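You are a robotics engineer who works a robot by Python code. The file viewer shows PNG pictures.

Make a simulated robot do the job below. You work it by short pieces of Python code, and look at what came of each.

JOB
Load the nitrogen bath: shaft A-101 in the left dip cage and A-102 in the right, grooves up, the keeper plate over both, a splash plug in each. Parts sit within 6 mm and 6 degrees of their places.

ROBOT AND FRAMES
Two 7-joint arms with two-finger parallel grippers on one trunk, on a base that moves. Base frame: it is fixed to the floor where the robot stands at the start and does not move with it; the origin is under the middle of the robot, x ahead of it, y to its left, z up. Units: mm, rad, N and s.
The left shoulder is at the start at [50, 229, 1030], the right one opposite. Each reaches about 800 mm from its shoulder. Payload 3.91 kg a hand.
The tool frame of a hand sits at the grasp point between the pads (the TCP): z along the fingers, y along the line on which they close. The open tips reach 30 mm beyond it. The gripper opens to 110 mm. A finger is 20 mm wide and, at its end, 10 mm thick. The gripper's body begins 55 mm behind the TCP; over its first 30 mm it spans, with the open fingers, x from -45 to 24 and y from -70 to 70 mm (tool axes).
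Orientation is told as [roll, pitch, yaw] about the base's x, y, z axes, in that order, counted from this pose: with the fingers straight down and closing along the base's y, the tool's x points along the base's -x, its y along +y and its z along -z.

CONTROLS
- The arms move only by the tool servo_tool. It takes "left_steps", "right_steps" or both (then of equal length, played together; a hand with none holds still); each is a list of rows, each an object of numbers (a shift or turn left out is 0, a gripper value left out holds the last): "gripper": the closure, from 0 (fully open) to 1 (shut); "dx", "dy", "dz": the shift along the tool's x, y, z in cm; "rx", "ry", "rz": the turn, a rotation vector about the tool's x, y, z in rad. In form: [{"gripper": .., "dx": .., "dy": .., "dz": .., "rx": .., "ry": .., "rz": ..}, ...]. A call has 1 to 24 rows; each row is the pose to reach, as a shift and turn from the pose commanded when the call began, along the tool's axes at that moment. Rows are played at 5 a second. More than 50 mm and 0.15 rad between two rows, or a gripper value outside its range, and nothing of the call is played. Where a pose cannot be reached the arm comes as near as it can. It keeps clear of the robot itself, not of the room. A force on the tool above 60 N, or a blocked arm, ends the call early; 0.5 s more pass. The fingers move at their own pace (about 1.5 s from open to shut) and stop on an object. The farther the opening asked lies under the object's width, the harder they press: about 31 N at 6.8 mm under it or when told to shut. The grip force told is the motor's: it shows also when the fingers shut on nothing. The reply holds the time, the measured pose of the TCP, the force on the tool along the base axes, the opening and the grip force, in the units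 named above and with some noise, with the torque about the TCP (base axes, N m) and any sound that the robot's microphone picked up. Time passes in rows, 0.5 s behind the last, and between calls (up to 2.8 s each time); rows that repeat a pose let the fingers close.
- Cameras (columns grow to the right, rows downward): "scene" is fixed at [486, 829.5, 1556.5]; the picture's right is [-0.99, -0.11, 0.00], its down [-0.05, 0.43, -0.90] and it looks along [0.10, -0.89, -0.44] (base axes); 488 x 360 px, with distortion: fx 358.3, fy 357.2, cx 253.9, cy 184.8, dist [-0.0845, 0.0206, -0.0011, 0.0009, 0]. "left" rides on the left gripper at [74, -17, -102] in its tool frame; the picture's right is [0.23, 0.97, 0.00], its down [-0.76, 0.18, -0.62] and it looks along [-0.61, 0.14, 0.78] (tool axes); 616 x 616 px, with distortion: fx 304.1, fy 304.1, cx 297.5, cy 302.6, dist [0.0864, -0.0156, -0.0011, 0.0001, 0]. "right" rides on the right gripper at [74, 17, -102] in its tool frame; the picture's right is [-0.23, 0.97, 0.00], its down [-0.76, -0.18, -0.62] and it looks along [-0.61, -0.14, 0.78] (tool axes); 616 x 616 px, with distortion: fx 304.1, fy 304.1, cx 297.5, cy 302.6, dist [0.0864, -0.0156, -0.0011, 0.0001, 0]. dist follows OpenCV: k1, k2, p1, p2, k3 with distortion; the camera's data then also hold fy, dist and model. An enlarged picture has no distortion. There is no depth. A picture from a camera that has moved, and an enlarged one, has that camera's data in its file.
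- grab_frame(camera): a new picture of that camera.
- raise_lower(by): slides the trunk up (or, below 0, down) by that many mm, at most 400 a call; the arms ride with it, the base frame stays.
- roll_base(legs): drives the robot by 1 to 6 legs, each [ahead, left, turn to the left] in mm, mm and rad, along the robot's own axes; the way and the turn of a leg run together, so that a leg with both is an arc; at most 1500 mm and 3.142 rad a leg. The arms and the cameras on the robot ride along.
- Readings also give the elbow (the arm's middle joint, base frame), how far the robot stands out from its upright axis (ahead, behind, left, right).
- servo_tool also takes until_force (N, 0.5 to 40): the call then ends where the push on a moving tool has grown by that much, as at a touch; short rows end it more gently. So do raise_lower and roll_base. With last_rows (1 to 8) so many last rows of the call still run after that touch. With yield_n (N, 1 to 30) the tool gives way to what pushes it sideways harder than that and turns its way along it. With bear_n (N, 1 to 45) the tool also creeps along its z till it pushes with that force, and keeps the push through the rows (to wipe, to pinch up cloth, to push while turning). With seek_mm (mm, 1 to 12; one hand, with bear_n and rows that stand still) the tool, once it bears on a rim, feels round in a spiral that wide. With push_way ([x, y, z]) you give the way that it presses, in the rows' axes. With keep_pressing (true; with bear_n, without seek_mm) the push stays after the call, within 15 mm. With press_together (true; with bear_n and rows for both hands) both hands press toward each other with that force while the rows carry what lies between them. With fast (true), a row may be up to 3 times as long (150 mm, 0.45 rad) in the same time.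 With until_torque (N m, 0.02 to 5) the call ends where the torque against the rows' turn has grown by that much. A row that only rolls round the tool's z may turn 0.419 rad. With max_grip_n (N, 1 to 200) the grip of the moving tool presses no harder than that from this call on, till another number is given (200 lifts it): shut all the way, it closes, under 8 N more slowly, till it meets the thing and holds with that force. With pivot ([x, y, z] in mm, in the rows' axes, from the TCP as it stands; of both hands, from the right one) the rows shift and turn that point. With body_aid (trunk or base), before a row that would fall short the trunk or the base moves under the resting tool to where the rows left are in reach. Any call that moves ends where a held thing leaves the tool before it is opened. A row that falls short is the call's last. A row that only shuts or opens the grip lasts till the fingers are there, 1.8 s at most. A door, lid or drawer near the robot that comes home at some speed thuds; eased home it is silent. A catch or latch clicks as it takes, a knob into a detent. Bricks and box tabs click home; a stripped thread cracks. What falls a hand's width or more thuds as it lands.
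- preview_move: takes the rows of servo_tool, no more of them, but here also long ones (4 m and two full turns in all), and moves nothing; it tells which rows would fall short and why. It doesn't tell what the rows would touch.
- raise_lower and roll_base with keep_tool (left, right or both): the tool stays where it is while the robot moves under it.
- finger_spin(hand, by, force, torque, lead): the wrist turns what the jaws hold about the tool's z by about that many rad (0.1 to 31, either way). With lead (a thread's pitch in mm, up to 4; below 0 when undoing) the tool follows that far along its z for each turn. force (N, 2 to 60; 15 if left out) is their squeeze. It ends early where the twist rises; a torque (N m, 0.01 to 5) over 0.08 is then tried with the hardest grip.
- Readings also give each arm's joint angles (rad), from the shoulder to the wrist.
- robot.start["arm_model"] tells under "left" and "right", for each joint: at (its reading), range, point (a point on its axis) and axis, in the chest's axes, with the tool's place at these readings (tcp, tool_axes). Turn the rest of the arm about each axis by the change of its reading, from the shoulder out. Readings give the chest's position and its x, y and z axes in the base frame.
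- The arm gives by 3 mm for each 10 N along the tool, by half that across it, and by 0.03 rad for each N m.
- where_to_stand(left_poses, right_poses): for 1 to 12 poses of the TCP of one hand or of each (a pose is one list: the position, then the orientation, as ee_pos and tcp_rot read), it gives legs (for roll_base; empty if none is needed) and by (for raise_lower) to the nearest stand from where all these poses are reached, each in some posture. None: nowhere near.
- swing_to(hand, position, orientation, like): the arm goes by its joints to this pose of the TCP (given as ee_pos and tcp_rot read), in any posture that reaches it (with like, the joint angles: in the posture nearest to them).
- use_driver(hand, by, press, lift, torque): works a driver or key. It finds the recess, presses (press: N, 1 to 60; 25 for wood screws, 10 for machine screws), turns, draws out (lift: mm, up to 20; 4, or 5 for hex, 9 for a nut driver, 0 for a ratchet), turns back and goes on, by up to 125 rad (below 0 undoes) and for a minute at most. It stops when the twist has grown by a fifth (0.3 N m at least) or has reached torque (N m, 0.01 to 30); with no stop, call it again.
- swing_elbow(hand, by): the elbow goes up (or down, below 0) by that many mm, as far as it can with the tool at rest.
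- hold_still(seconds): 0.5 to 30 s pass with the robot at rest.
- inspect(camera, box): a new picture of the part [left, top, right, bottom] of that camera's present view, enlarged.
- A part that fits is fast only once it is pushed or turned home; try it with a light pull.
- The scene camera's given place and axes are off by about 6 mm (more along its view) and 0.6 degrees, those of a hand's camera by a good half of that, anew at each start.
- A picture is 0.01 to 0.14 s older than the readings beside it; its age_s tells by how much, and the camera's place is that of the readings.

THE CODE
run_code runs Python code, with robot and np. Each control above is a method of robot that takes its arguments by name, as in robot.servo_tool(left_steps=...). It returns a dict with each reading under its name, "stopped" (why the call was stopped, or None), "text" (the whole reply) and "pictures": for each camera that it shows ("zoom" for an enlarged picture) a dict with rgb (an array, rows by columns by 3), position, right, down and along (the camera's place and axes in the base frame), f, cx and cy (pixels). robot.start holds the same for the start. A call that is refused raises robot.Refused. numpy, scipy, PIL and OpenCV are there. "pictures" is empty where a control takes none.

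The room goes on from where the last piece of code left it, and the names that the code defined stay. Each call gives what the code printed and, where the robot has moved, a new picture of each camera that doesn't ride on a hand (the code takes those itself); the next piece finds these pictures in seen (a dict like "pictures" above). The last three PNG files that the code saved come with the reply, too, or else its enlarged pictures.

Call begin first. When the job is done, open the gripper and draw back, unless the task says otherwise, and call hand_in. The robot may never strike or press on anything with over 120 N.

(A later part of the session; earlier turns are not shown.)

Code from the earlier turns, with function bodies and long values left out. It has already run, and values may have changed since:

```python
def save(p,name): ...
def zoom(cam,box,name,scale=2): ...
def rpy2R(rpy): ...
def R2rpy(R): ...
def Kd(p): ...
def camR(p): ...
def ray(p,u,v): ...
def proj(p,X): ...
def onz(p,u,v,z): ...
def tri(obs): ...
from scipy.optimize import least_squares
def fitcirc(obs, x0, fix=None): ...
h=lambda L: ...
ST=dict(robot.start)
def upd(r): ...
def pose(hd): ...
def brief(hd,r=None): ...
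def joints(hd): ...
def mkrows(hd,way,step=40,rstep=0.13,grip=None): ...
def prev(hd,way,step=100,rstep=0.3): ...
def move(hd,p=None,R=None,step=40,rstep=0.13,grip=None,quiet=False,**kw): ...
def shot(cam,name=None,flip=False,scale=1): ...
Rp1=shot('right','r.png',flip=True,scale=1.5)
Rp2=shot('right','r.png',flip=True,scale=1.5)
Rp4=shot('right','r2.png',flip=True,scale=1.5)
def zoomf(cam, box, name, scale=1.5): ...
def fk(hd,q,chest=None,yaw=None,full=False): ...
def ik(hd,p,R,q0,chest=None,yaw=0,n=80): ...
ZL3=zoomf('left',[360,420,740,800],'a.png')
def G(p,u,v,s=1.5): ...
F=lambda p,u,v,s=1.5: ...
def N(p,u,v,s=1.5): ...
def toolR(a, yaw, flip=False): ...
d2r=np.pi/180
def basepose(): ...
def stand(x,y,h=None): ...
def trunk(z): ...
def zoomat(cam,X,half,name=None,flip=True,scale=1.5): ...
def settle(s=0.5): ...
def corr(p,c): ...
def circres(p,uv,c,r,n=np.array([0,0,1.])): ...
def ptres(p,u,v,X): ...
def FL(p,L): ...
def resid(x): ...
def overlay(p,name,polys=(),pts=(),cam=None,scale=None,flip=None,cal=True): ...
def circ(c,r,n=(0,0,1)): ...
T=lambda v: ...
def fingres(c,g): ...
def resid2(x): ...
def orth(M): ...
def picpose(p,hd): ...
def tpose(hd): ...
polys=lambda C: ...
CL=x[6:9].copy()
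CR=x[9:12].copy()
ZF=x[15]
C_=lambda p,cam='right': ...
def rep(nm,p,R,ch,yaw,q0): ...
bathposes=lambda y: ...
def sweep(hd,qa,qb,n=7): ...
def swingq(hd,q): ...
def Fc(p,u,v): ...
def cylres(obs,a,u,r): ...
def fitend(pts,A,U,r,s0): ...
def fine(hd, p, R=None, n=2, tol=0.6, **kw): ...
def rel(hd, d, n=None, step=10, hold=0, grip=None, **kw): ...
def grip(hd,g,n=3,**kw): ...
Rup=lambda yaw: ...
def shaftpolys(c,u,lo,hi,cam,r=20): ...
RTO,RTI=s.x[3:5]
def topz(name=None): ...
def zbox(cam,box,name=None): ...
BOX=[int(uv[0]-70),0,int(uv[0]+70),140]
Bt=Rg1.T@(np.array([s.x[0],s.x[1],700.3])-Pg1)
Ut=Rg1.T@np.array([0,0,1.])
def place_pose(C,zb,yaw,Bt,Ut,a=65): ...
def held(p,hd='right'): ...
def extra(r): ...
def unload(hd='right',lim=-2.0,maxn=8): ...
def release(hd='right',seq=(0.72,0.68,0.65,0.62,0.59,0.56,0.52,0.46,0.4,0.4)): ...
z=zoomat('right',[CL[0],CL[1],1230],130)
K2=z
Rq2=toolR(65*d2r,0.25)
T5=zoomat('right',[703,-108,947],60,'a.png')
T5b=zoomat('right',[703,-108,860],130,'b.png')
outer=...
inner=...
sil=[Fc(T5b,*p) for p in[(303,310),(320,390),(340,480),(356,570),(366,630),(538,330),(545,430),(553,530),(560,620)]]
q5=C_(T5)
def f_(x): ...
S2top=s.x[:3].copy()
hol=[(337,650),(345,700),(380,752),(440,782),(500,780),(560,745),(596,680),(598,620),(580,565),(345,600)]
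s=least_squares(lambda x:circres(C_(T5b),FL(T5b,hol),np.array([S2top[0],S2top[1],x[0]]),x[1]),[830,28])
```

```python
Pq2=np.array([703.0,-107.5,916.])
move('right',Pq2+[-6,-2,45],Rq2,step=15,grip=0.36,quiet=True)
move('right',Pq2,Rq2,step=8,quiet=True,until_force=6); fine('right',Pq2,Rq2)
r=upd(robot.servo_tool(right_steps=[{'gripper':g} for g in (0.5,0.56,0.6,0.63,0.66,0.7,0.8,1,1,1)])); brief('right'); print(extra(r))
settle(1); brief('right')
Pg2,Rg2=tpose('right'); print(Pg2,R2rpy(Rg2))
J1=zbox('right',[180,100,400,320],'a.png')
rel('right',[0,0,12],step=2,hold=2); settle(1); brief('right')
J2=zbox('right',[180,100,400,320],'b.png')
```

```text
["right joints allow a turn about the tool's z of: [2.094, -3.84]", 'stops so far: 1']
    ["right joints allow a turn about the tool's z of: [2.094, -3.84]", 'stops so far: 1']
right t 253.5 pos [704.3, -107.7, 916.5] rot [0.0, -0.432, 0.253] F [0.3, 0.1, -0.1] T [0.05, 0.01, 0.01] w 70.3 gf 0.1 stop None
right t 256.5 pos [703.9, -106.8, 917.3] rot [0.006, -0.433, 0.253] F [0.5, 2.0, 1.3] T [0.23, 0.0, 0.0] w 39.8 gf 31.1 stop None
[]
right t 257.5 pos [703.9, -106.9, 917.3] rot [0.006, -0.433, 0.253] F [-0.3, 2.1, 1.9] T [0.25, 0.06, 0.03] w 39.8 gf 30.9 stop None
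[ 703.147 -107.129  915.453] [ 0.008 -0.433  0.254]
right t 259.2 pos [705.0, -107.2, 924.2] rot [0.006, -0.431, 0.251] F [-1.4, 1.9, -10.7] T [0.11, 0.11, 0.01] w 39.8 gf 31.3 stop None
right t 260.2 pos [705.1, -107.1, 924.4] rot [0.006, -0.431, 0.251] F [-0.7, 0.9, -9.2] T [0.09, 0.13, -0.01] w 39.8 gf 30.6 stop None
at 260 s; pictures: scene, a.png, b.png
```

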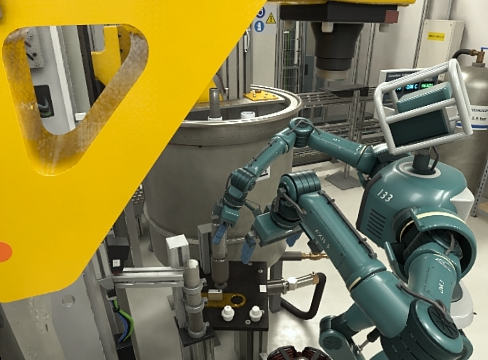

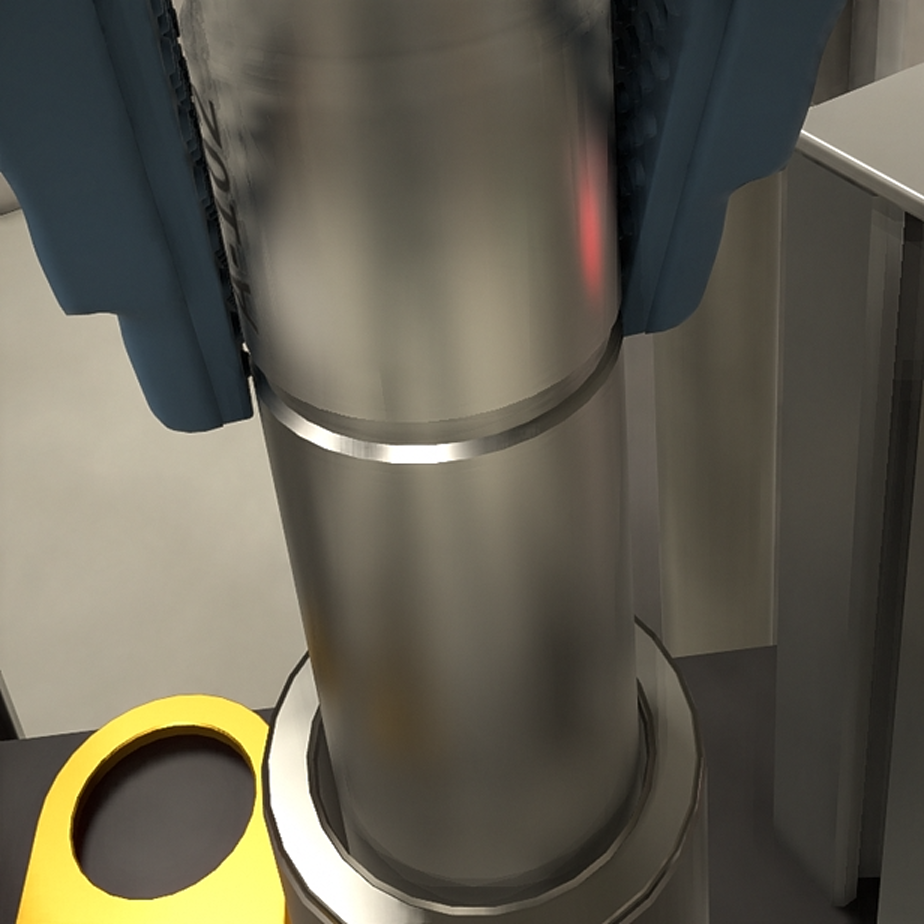

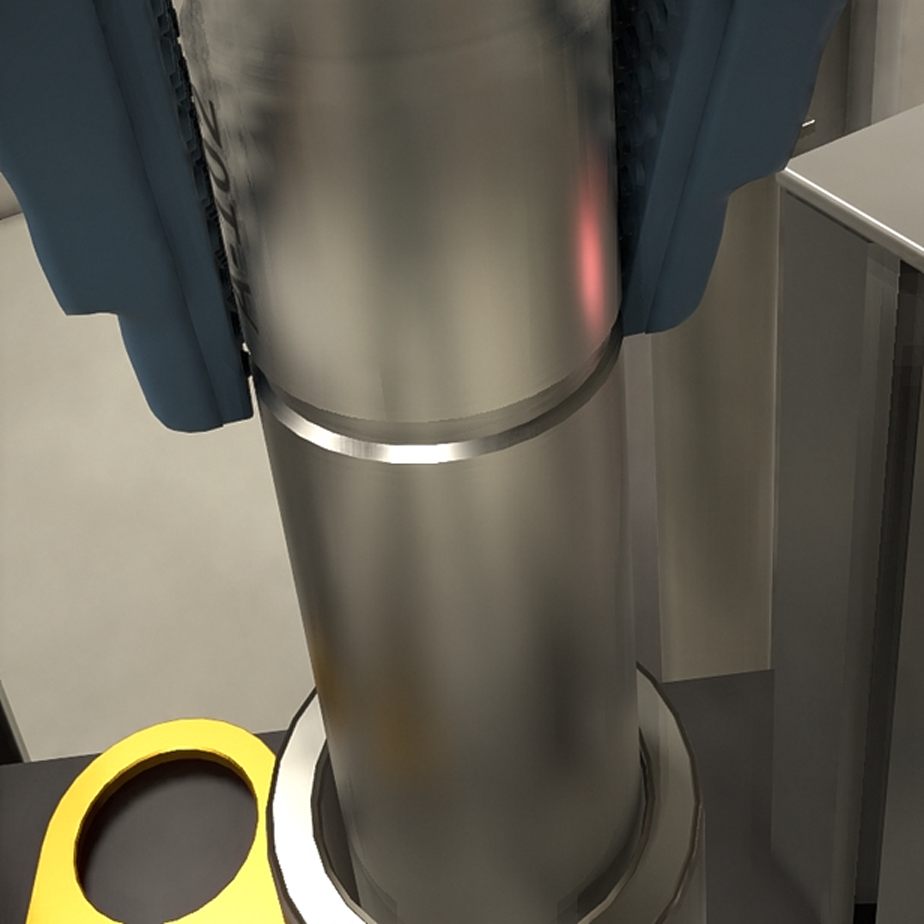

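```python
rel('right',[-0.7,0.9,3],n=2,hold=3)
rel('right',[0,0,50],step=3,until_force=7,hold=2)
if not ST['stopped']: rel('right',[0,0,55],step=3,until_force=7,hold=2)
settle(0.6); brief('right')
J3=zbox('right',[180,100,400,320],'a.png'); J4=zbox('right',BOX,'b.png')
```

```text
right t 261.6 pos [703.1, -105.8, 926.7] rot [0.004, -0.435, 0.253] F [0.2, 0.1, -9.7] T [0.02, -0.02, -0.01] w 39.8 gf 31.0 stop None
right t 265.5 pos [702.7, -105.2, 980.0] rot [0.005, -0.436, 0.253] F [0.1, -0.2, -9.1] T [-0.01, 0.02, 0.01] w 39.8 gf 30.8 stop None
right t 270.0 pos [704.4, -107.3, 1035.1] rot [0.005, -0.436, 0.255] F [-1.1, -0.3, -9.5] T [0.02, -0.01, 0.02] w 39.8 gf 31.2 stop None
right t 270.6 pos [704.4, -107.3, 1035.1] rot [0.005, -0.436, 0.253] F [0.4, 0.7, -9.6] T [0.0, 0.0, 0.01] w 39.8 gf 30.5 stop None
at 271 s; pictures: scene, a.png, b.png
```

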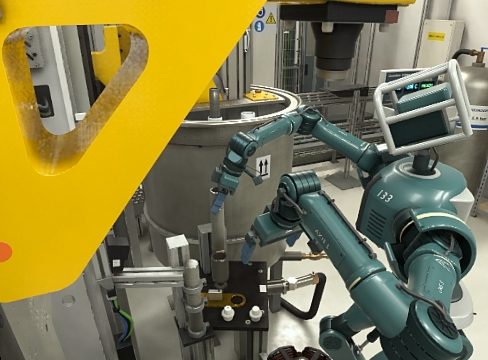

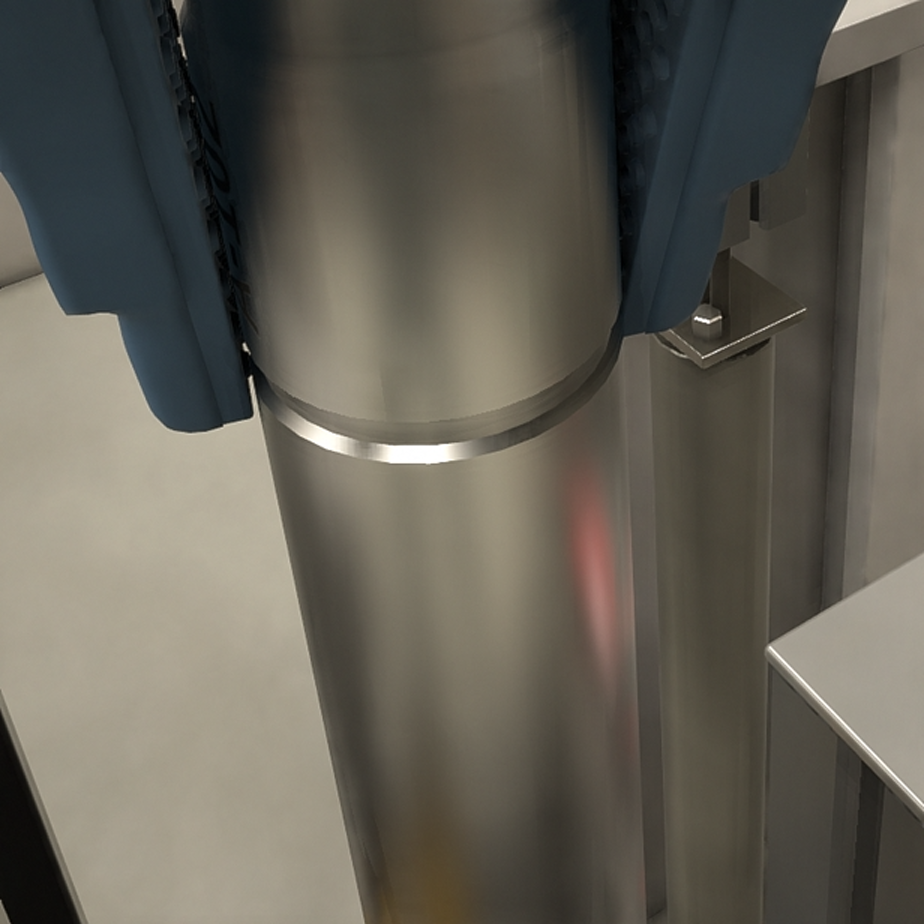

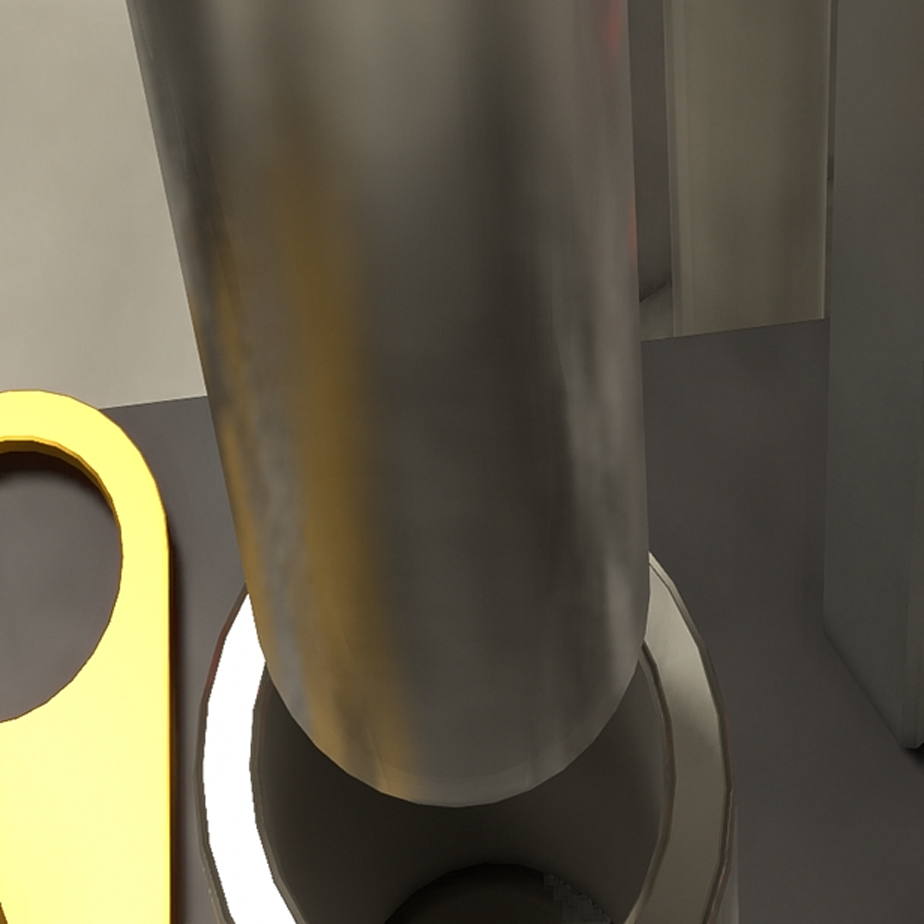

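```python
def fit_inhand(foot,sil,groove,prior_top=35.5):
    P_,R_=picpose(foot[0][0] if False else foot[0],'right')
    pf,lf=foot; pg,lg=groove
    def model(x):
        u=np.array([x[3],x[4],1.]);u/=np.linalg.norm(u); return np.array(x[:3]),u
    def f_(x):
        b,u=model(x); t=b+u*((P_-b)@u)
        return np.r_[circres(C_(pf),FL(pf,lf),b+u*1.7,20.05,u)/0.15,cylres(sil,b,u,20.0)/0.2,circres(C_(pg),FL(pg,lg),b+u*152.5,19.7,u)/0.3,(t-P_)/0.8,((P_-b)@u-(210-prior_top))/1.5]
    s=least_squares(f_,np.r_[P_-[0,0,175],0,0]); b,u=model(s.x); print('foot',b,u,'tcp',P_,'maxres',np.abs(s.fun).max().round(1),s.fun[-4:])
    return R_.T@(b-P_),R_.T@u
bot2=[(268,672),(295,718),(330,759),(385,793),(425,803),(460,806),(497,802),(540,785),(582,755),(612,718),(637,668)]
sil2=[Fc(J4,*p) for p in[(131,5),(168,200),(207,400),(245,590),(629,20),(639,290),(643,400),(649,550)]]+[Fc(J3,*p) for p in [(262,420),(295,580),(330,750),(627,400),(633,600),(640,850)]]
Bt2,Ut2=fit_inhand((J4,bot2),sil2,(J3,[(285,417),(340,445),(410,454),(480,446),(560,413)])); print(Bt2,Ut2,Bt,Ut)
```

```text
foot [ 705.533 -106.442  860.353] [ 0.    -0.005  1.   ] tcp [ 703.812 -107.515 1034.197] maxres 2.6 [ 2.253  0.333  0.    -0.436]
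[ 71.506  -0.291 158.47 ] [-0.421  0.001 -0.907] [ 74.07   -0.291 157.62 ] [-0.422 -0.001 -0.907]
at 271 s; pictures: none, as the robot has not moved
```

```python
move('right',[660,-130,1080],Rq2,step=12,quiet=True)
move('right',[590,-210,1110],toolR(65*d2r,0.0),step=15,rstep=0.05,quiet=True)
trunk(1280); brief('right')
move('right',[590,-230,1430],toolR(65*d2r,-0.1),step=15,quiet=True); joints('right')
stand(200,-185); brief('right')
zbox('right',BOX,'a.png')
Bt,Ut=Bt2,Ut2
Pp,Rp=place_pose(CR,1255,-0.35,Bt,Ut); print(Pp)
prev('right',[(Pp,Rp),(Pp-[0,0,170],Rp)],step=40)
```

```text
["right joints allow a turn about the tool's z of: [2.094, -3.84]", 'stops so far: 1']
    ["right joints allow a turn about the tool's z of: [1.92, -4.014]", 'stops so far: 1']
trunk [131.1, -39.0, 1279.4] []
right t 276.9 pos [591.2, -212.0, 1290.3] rot [-0.002, -0.436, 0.002] F [0.3, -0.5, -9.0] T [0.03, 0.05, 0.01] w 39.8 gf 31.1 stop None
    ["right joints allow a turn about the tool's z of: [2.094, -4.014]", 'stops so far: 1']
right q [2.505, 0.656, -1.791, 1.567, 1.929, -1.696, 0.977] elbow [337.3, -438.7, 1482.4] chest [130.6, -40.3, 1280.0] base [129.2, -40.2, 0.01]
stand [ 198.7   -185.       0.008] None []
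right t 281.4 pos [655.1, -372.4, 1431.1] rot [0.0, -0.442, -0.095] F [0.1, -0.2, -8.3] T [-0.02, 0.0, -0.02] w 39.8 gf 31.5 stop None
[ 671.943 -578.16  1428.846]
11 rows: every row is in reach
at 281 s; pictures: scene, a.png
```

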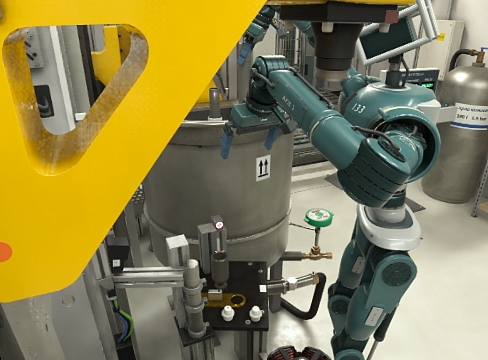

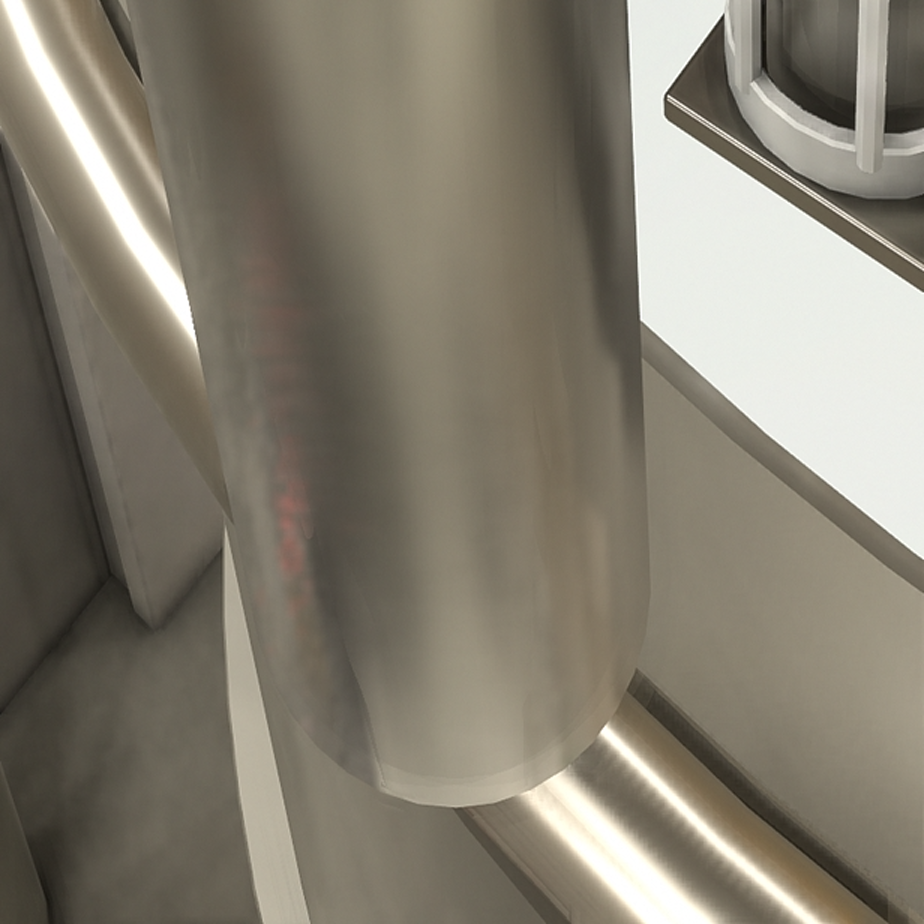

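```python
move('right',Pp,Rp,step=15,rstep=0.05,quiet=True); joints('right')
Pp2,Rp=place_pose(CR,1195,-0.35,Bt,Ut)
move('right',Pp2+[0,0,6],Rp,step=10,quiet=True); fine('right',Pp2,Rp); joints('right'); settle()
z=zbox('right',[182,0,362,180]); b,u=held(z); print('foot',b,u)
overlay(z,'a.png',[circ(CR,28),circ(CR,23),circ(b+u*1.7,20,u),circ([b[0],b[1],CR[2]],20)])
```

```text
["right joints allow a turn about the tool's z of: [2.269, -3.665]", 'stops so far: 1']
right q [2.519, 0.958, -1.878, 1.407, 1.71, -1.819, 0.723] elbow [369.3, -658.6, 1436.5] chest [198.4, -187.0, 1280.9] base [199.2, -188.3, 0.002]
right t 286.8 pos [673.5, -581.7, 1374.0] rot [0.002, -0.43, -0.348] F [1.0, -0.9, -10.0] T [-0.04, -0.02, 0.0] w 39.8 gf 31.0 stop None
   err mm 4.0 rad 0.005
    ["right joints allow a turn about the tool's z of: [2.094, -3.665]", 'stops so far: 1']
right t 288.1 pos [671.8, -576.9, 1369.0] rot [-0.001, -0.438, -0.348] F [0.3, 0.9, -9.8] T [0.04, 0.05, -0.01] w 39.8 gf 31.0 stop None
right q [2.477, 1.068, -1.918, 1.6, 1.67, -1.724, 0.808] elbow [359.6, -674.0, 1407.6] chest [198.9, -185.7, 1278.9] base [199.2, -188.3, 0.002]
foot [ 672.833 -578.615 1195.774] [-0.004  0.005  1.   ]
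at 289 s; pictures: scene, a.png
```

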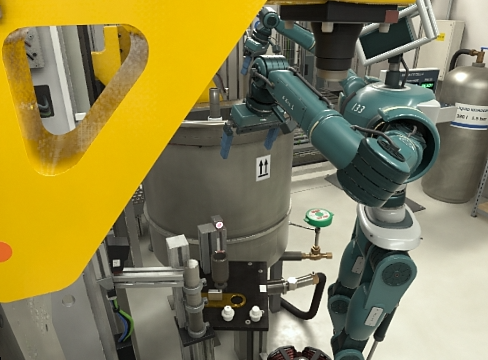

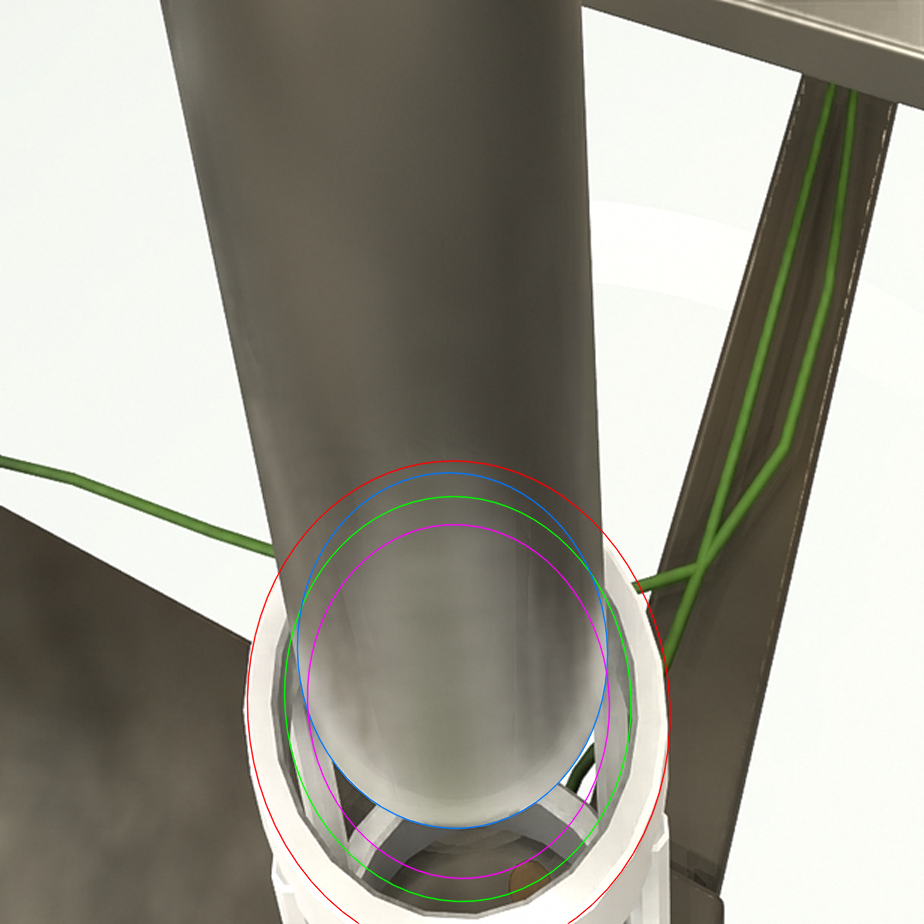

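```python
rel('right',[0.3,0,-22],step=2.5,until_force=4,hold=2)
if not ST['stopped']:
    rel('right',[0.3,-0.3,-65],step=4,until_force=4,hold=2)
z=zbox('right',[162,0,382,220]); b,u=held(z); print('foot',b,u)
overlay(z,'b.png',[circ(CR,28),circ(CR,23),circ([b[0],b[1],CR[2]]+u*(CR[2]-b[2])*[1,1,0],20),circ([CR[0],CR[1],ZF],28),circ(b+u*1.7,20,u)])
```

```text
right t 291.0 pos [672.2, -577.2, 1347.4] rot [-0.001, -0.437, -0.349] F [-0.1, -1.1, -9.9] T [-0.01, -0.01, -0.03] w 39.8 gf 31.2 stop None
right t 295.0 pos [671.2, -576.2, 1282.7] rot [-0.001, -0.437, -0.349] F [0.5, 0.7, -8.9] T [-0.01, 0.01, -0.01] w 39.8 gf 30.9 stop None
foot [ 672.18  -579.021 1109.363] [-0.003  0.003  1.   ]
at 295 s; pictures: scene, b.png
```

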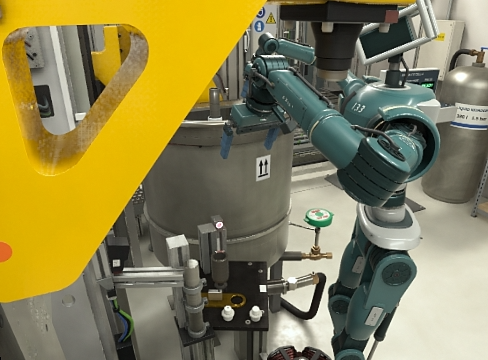

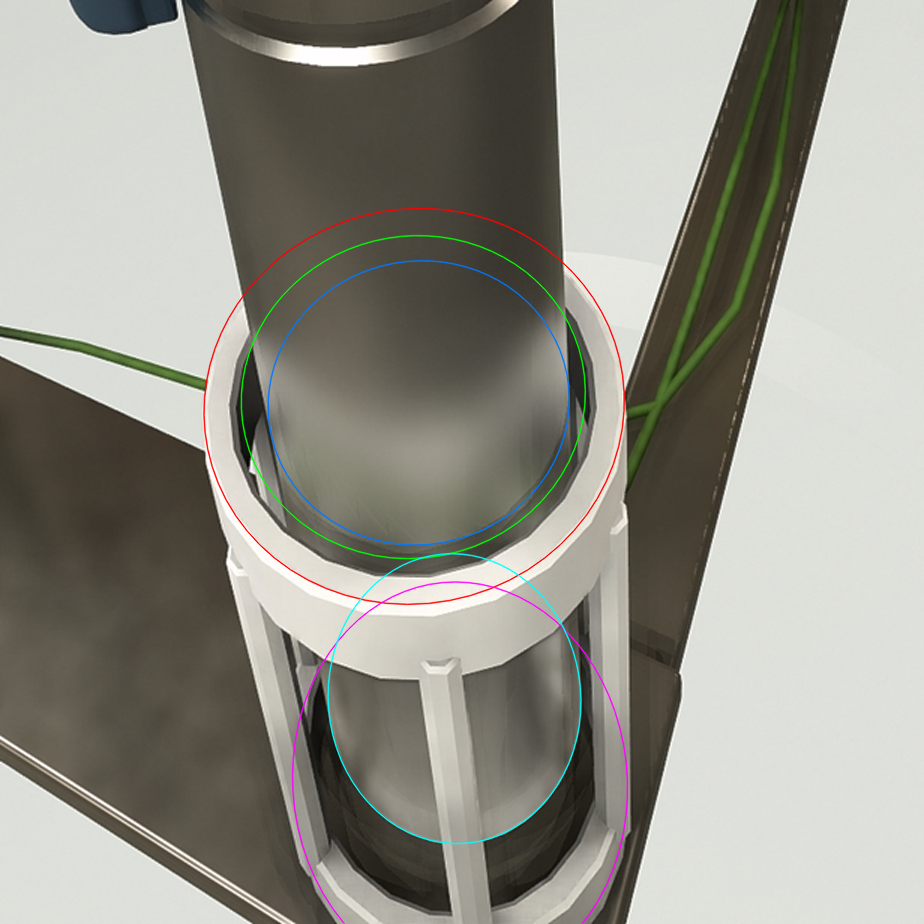

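```python
rel('right',[0.3,0,-15],step=3,until_force=4,hold=2)
if not ST['stopped']:
    rel('right',[0,0,-16],step=1.0,until_force=6)
settle(0.6); b,u=held(shot('right')); print('foot',b,u)
if abs(b[2]-ZF)<4:
    unload(); release()
    rel('right',[-19,7,60],step=10,until_force=6)
    rel('right',[-28,10,40],step=15,hold=2)
z=zoomat('right',[CR[0],CR[1],1230],130); overlay(z,'a.png',[circ(CR,28),circ([CR[0],CR[1],ZF+210],RTO),circ([CR[0],CR[1],ZF+210],RTI)]); K3=z
```

```text
right t 296.8 pos [671.4, -575.9, 1266.5] rot [-0.001, -0.437, -0.349] F [-0.7, 0.8, -9.8] T [0.03, 0.01, -0.01] w 39.8 gf 30.6 stop None
right t 299.8 pos [672.3, -576.9, 1260.6] rot [-0.002, -0.438, -0.347] F [-0.8, -0.3, -8.0] T [-0.03, 0.01, -0.01] w 39.8 gf 31.1 stop stopped in row 12 (right hand): the force on the tool changed by as much as was asked; the commanded pose now lies on the row's line, as far along as the tool got
    ["stopped in row 12 (right hand): the force on the tool changed by as much as was asked; the commanded pose now lies on the row's line, as far along as the tool got"]
foot [ 674.838 -578.661 1086.675] [-0.002  0.005  1.   ]
right t 301.4 pos [672.0, -577.1, 1260.6] rot [-0.003, -0.439, -0.348] F [0.1, 0.1, -5.2] T [-0.03, 0.02, 0.0] w 39.8 gf 30.4 stop None
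right t 302.5 pos [669.8, -577.3, 1260.5] rot [0.002, -0.442, -0.348] F [1.6, 0.0, 0.0] T [0.02, -0.06, 0.02] w 39.8 gf 30.5 stop None
right t 307.1 pos [671.3, -579.2, 1259.1] rot [-0.002, -0.436, -0.348] F [-0.2, -0.4, -0.5] T [0.01, 0.01, -0.02] w 65.6 gf 0.1 stop None
[]
right t 310.0 pos [653.8, -570.8, 1317.9] rot [-0.002, -0.436, -0.348] F [0.4, 0.1, 0.1] T [0.01, 0.02, 0.0] w 65.6 gf 0.1 stop None
right t 311.2 pos [624.5, -560.5, 1357.6] rot [-0.004, -0.439, -0.348] F [0.0, 0.1, -0.2] T [-0.01, 0.0, -0.02] w 65.6 gf 0.0 stop None
at 311 s; pictures: scene, a.png
```

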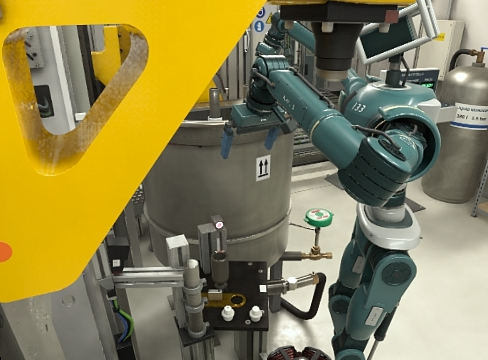

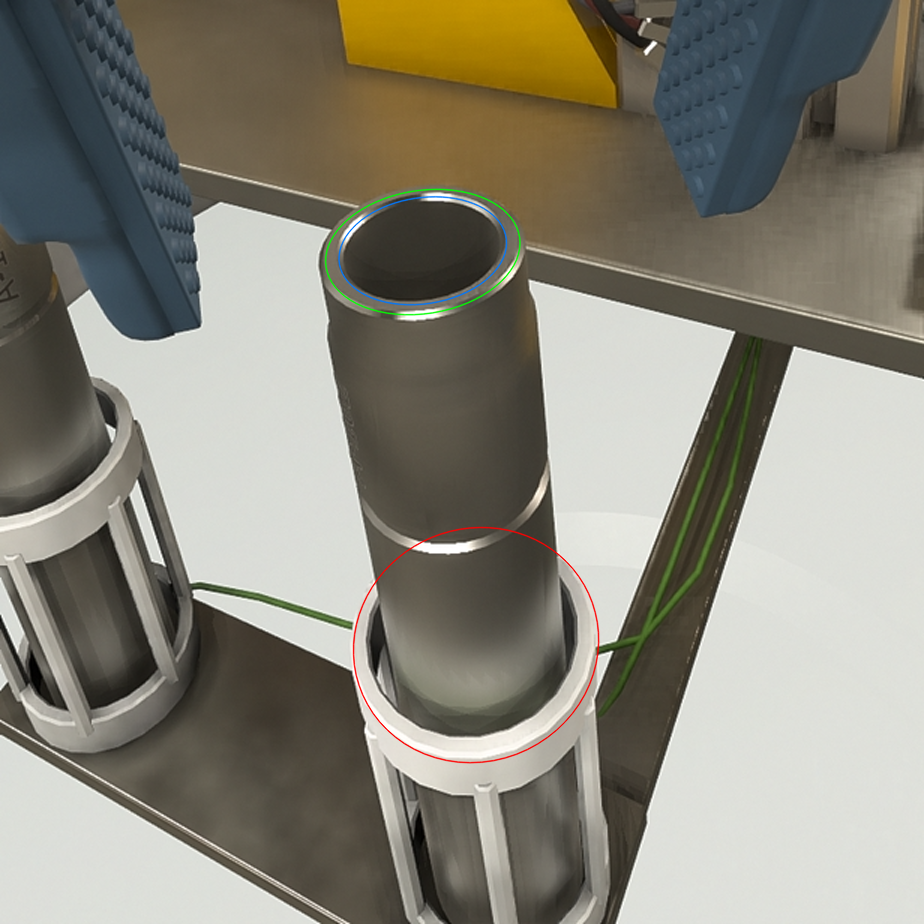

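```python
TL=np.array([CL[0],CL[1],ZF+210]);TR=np.array([CR[0],CR[1],ZF+210])
move('right',[690,-490,1400],rpy2R([0,-0.2,-0.85]),step=25,grip=0.0,quiet=True); settle(); joints('right'); brief('right')
M1=zoomat('right',TL,40); overlay(M1,'a.png',[circ(TL,RTO),circ(TL,RTI)])
M2=zoomat('right',TR,40); overlay(M2,'b.png',[circ(TR,RTO),circ(TR,RTI)])
shot('right','r.png',flip=True,scale=1.5)
```

```text
["right joints allow a turn about the tool's z of: [1.745, -4.363]", 'stops so far: 1']
right q [2.442, 0.675, -1.99, 1.25, 1.948, -1.89, 1.328] elbow [421.4, -595.2, 1471.1] chest [198.5, -185.5, 1280.4] base [199.2, -188.3, 0.002]
right t 313.2 pos [689.7, -490.1, 1400.0] rot [0.0, -0.195, -0.849] F [0.0, 0.6, -0.2] T [0.03, 0.0, -0.01] w 109.8 gf 0.0 stop None
at 313 s; pictures: scene, a.png, b.png, r.png
```

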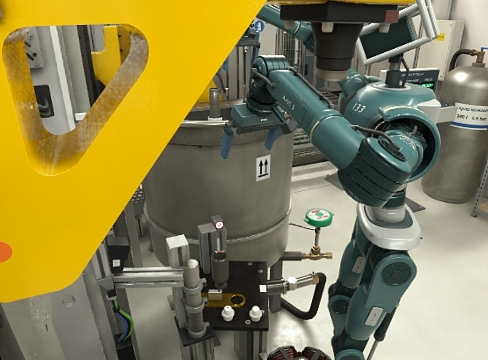

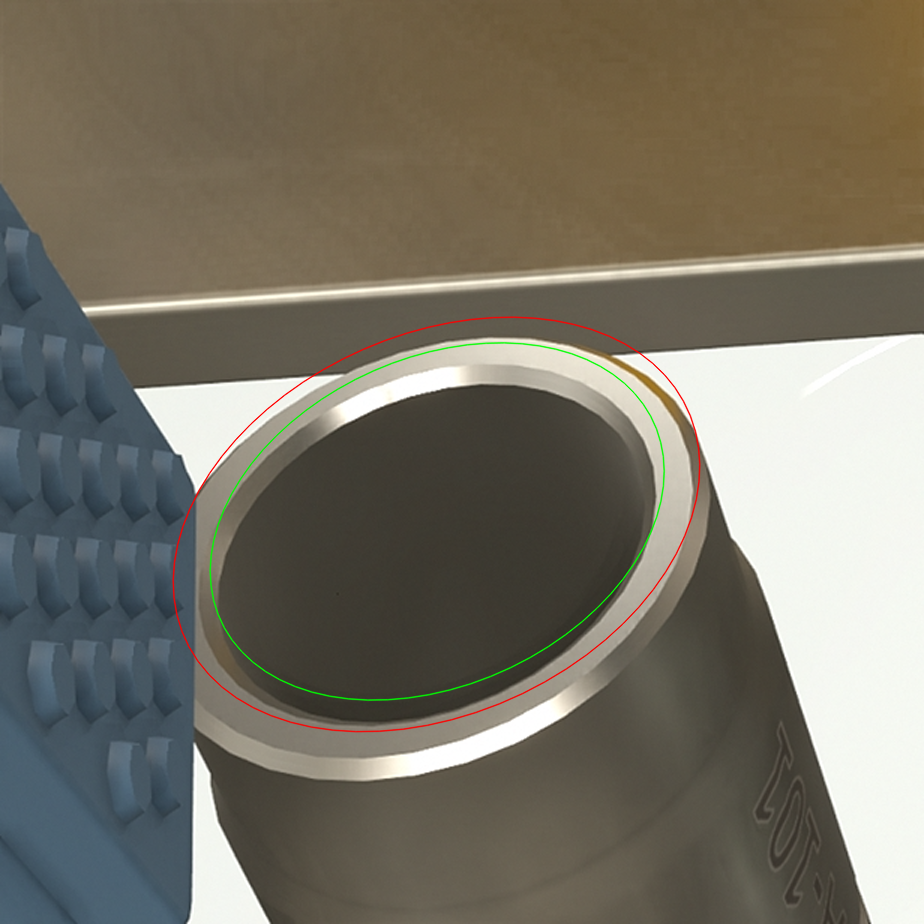

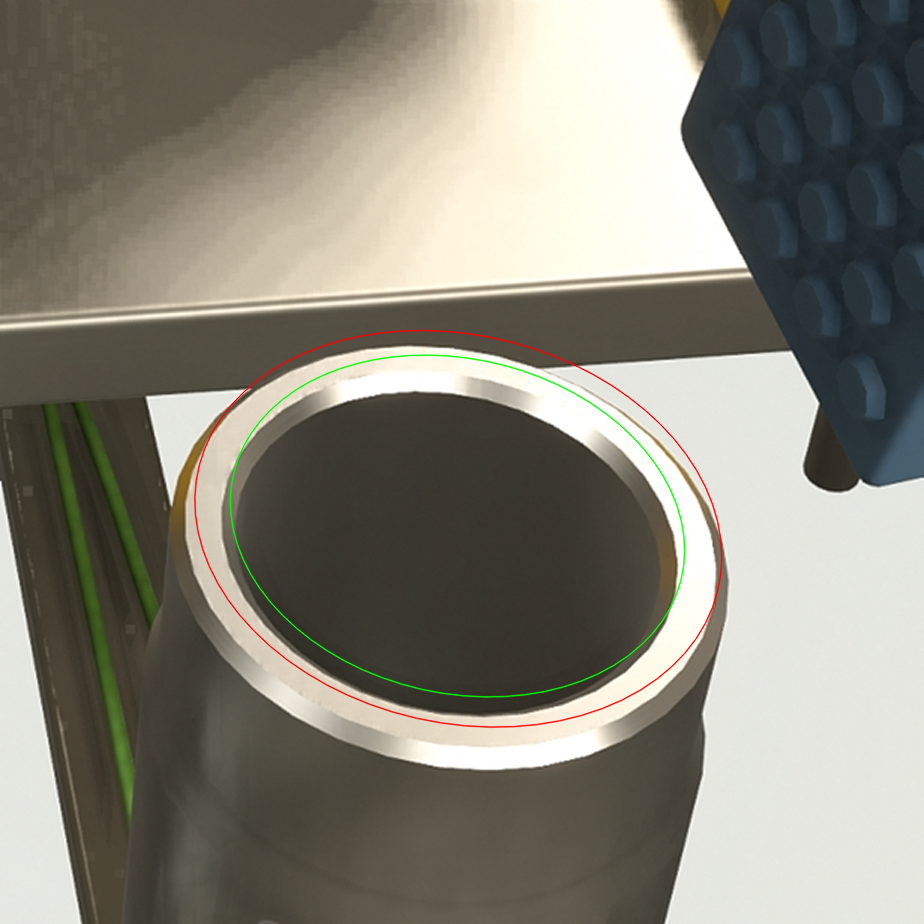

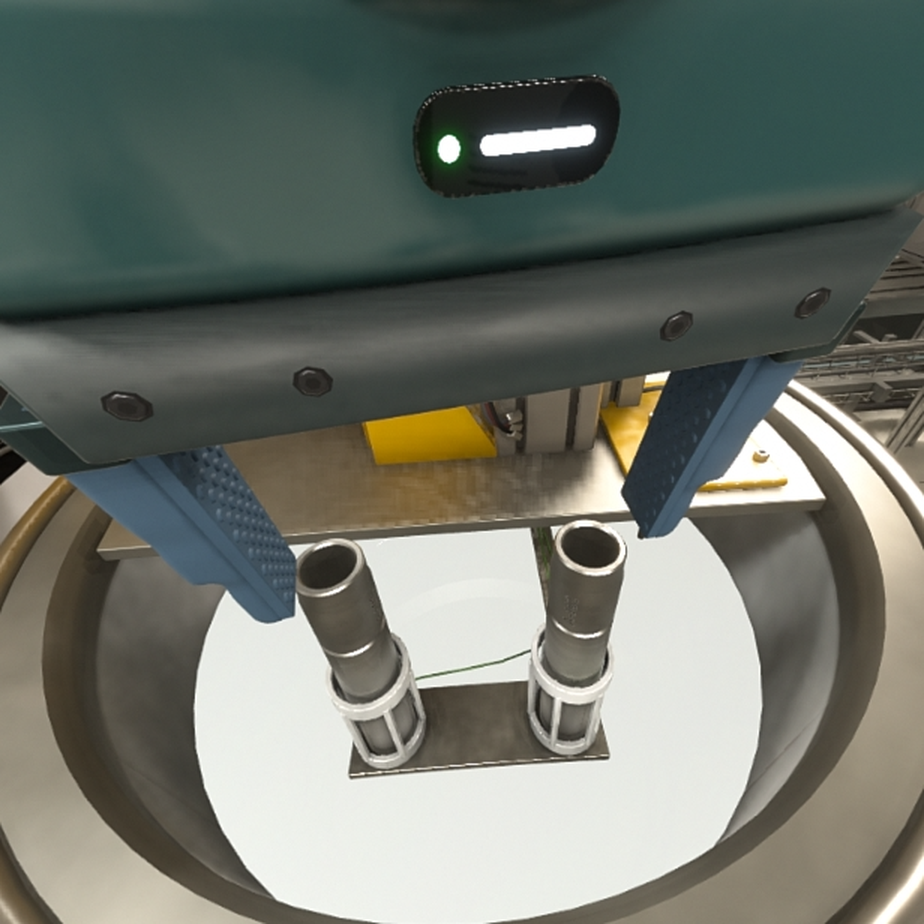

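```python
def fitc(p,sets,c0,z=None):
    def f_(x):
        c=np.array([x[0],x[1],x[2] if z is None else z]); return np.concatenate([circres(C_(p,p.get('cam','right')),FL(p,L),c,r) for L,r in sets])
    s=least_squares(f_,c0 if z is None else c0[:2]); return np.r_[s.x,[] if z is None else [z]],round(np.abs(s.fun).max(),2)
sL=[([(500,338),(410,350),(620,368),(680,430),(692,495),(660,595),(560,690),(440,745),(340,758),(250,735)],RTO),([(490,365),(600,390),(655,480),(630,580),(540,668),(370,722),(280,705),(205,560),(300,422)],RTI)]
sR=[([(185,515),(205,445),(290,368),(410,347),(560,380),(670,465),(717,570),(690,660),(600,728),(490,746),(340,712),(230,622)],RTO),([(222,515),(250,440),(330,385),(420,372),(545,400),(640,475),(677,570),(650,645),(570,702),(480,715),(350,685),(260,610)],RTI)]
for z in (None,ZF+210):
    a_,b_=fitc(M1,sL,TL,z),fitc(M2,sR,TR,z); print(a_,b_,np.linalg.norm((a_[0]-b_[0])[:2]),np.arctan2(*(a_[0]-b_[0])[1::-1]))
move('right',[660,-350,1380],rpy2R([0,-0.3,0.0]),quiet=True)
stand(170,-30)
move('right',[620,-130,1250],rpy2R([0,-0.1,0.1]),quiet=True); joints('right'); joints('left')
for nm,p,R in [('keeper',[707,-31,750],rpy2R([0,0,0.11])),('keeper hi',[707,-31,900],rpy2R([0,0,0.11])),('plug',[647,37,765],rpy2R([0,0,0])),('plug',[563,28,765],rpy2R([0,0,0]))]:
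    for st in ([170,-30,1000],[190,-10,980]): rep(nm,p,R,st,0,np.array(ST['right_joint angles']))
```

```text
(array([ 792.787, -504.494, 1295.604]), np.float64(0.36)) (array([ 673.629, -577.834, 1295.162]), np.float64(0.36)) 139.91940212712694 0.5517300847824789
(array([ 792.595, -504.365, 1295.866]), np.float64(0.34)) (array([ 673.512, -577.239, 1295.866]), np.float64(0.41)) 139.61170274861968 0.5491676710469345
    ["right joints allow a turn about the tool's z of: [2.269, -4.014]", 'stops so far: 1']
stand [170.8   -27.7     0.008] None []
    ["right joints allow a turn about the tool's z of: [2.269, -4.014]", 'stops so far: 1']
right q [2.176, 0.532, -1.834, 1.728, 1.998, -1.51, 1.031] elbow [452.9, -395.0, 1433.5] chest [170.8, -27.9, 1281.1] base [169.1, -26.2, 0.008]
left q [1.995, 1.201, -1.461, 2.096, 1.943, -1.471, 0.066] elbow [338.3, 485.2, 1337.1] chest [170.8, -27.9, 1281.1] base [169.1, -26.2, 0.008]
   keeper [ 1.5   0.1  -1.66  1.1   1.55 -1.45  0.89] err 0.0 marg 0.5 elbow [ 529. -271.  976.] tank 161
   keeper [ 1.56  0.21 -1.69  1.28  1.6  -1.45  0.96] err 0.0 marg 0.55 elbow [ 547. -283.  975.] tank 140
   keeper hi [ 1.83  0.09 -1.71  1.07  1.85 -1.6   0.86] err 0.0 marg 0.41 elbow [ 521. -267. 1077.] tank 169
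   keeper hi [ 1.9   0.18 -1.73  1.22  1.9  -1.6   0.91] err 0.0 marg 0.41 elbow [ 533. -276. 1076.] tank 155
   plug [ 1.54 -0.   -1.68  1.23  1.58 -1.45  1.23] err 0.0 marg 0.4 elbow [ 530. -238.  990.] tank 188
   plug [ 1.61  0.09 -1.71  1.4   1.64 -1.45  1.31] err 0.0 marg 0.49 elbow [ 550. -246.  990.] tank 171
   plug [ 1.59  0.09 -1.73  1.62  1.58 -1.41  1.53] err 0.0 marg 0.49 elbow [ 531. -267. 1002.] tank 163
   plug [ 1.66  0.16 -1.74  1.76  1.63 -1.41  1.59] err 0.0 marg 0.56 elbow [ 548. -268. 1003.] tank 152
at 319 s; pictures: scene
```

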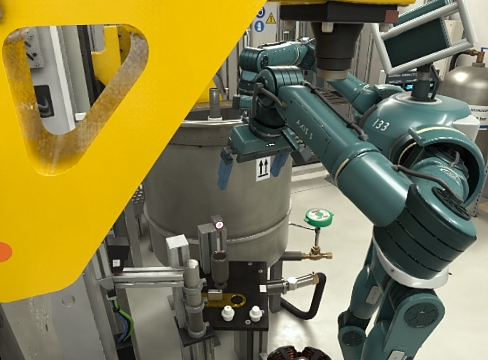

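```python
move('left',[470,230,1290],rpy2R([0,-0.4,-0.8]),quiet=True); joints('left')
trunk(1080); joints('left')
Rk=rpy2R([0,0,0.11])
move('right',[660,-40,960],Rk,step=25,grip=0.45,quiet=True); joints('right')
move('right',[685,-33,880],Rk,step=20,quiet=True); settle(); joints('right'); brief('right')
N1=zoomat('right',[700,-32,705],130,'a.png')
N1a=zoomat('right',[637,-39,705],45,'b.png')
N1b=zoomat('right',[740,-28,720],65,'c.png')
```

```text
left t 319.7 pos [469.0, 232.8, 1290.5] rot [0.004, -0.399, -0.804] F [0.8, 0.4, -0.8] T [0.01, -0.04, 0.01] w 110.0 gf 0.1 stop None
   err mm 3.0 rad 0.005
    ["left joints allow a turn about the tool's z of: [3.142, -2.793]", 'stops so far: 1']
left q [2.098, 1.412, -1.337, 2.313, 2.093, -1.651, 0.227] elbow [273.1, 506.0, 1319.1] chest [170.5, -27.7, 1281.1] base [169.1, -26.2, 0.008]
trunk [170.8, -28.4, 1081.0] []
left q [2.135, 1.41, -1.377, 2.307, 2.094, -1.648, 0.22] elbow [272.6, 505.5, 1122.4] chest [170.8, -28.4, 1081.0] base [169.1, -26.2, 0.008]
    ["right joints allow a turn about the tool's z of: [2.269, -4.014]", 'stops so far: 1']
right q [1.943, 0.202, -1.892, 1.398, 1.976, -1.414, 1.004] elbow [511.0, -300.8, 1186.2] chest [170.3, -27.6, 1082.4] base [169.1, -26.2, 0.008]
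    ["right joints allow a turn about the tool's z of: [2.269, -3.84]", 'stops so far: 1']
right q [1.796, 0.136, -1.958, 1.276, 1.895, -1.307, 0.953] elbow [527.0, -277.8, 1140.0] chest [171.7, -28.6, 1081.3] base [169.1, -26.2, 0.008]
right t 326.4 pos [685.7, -33.5, 879.8] rot [-0.003, -0.002, 0.108] F [-0.7, 0.3, -0.7] T [-0.02, 0.02, 0.0] w 60.8 gf 0.0 stop None
at 326 s; pictures: scene, a.png, b.png, c.png
```

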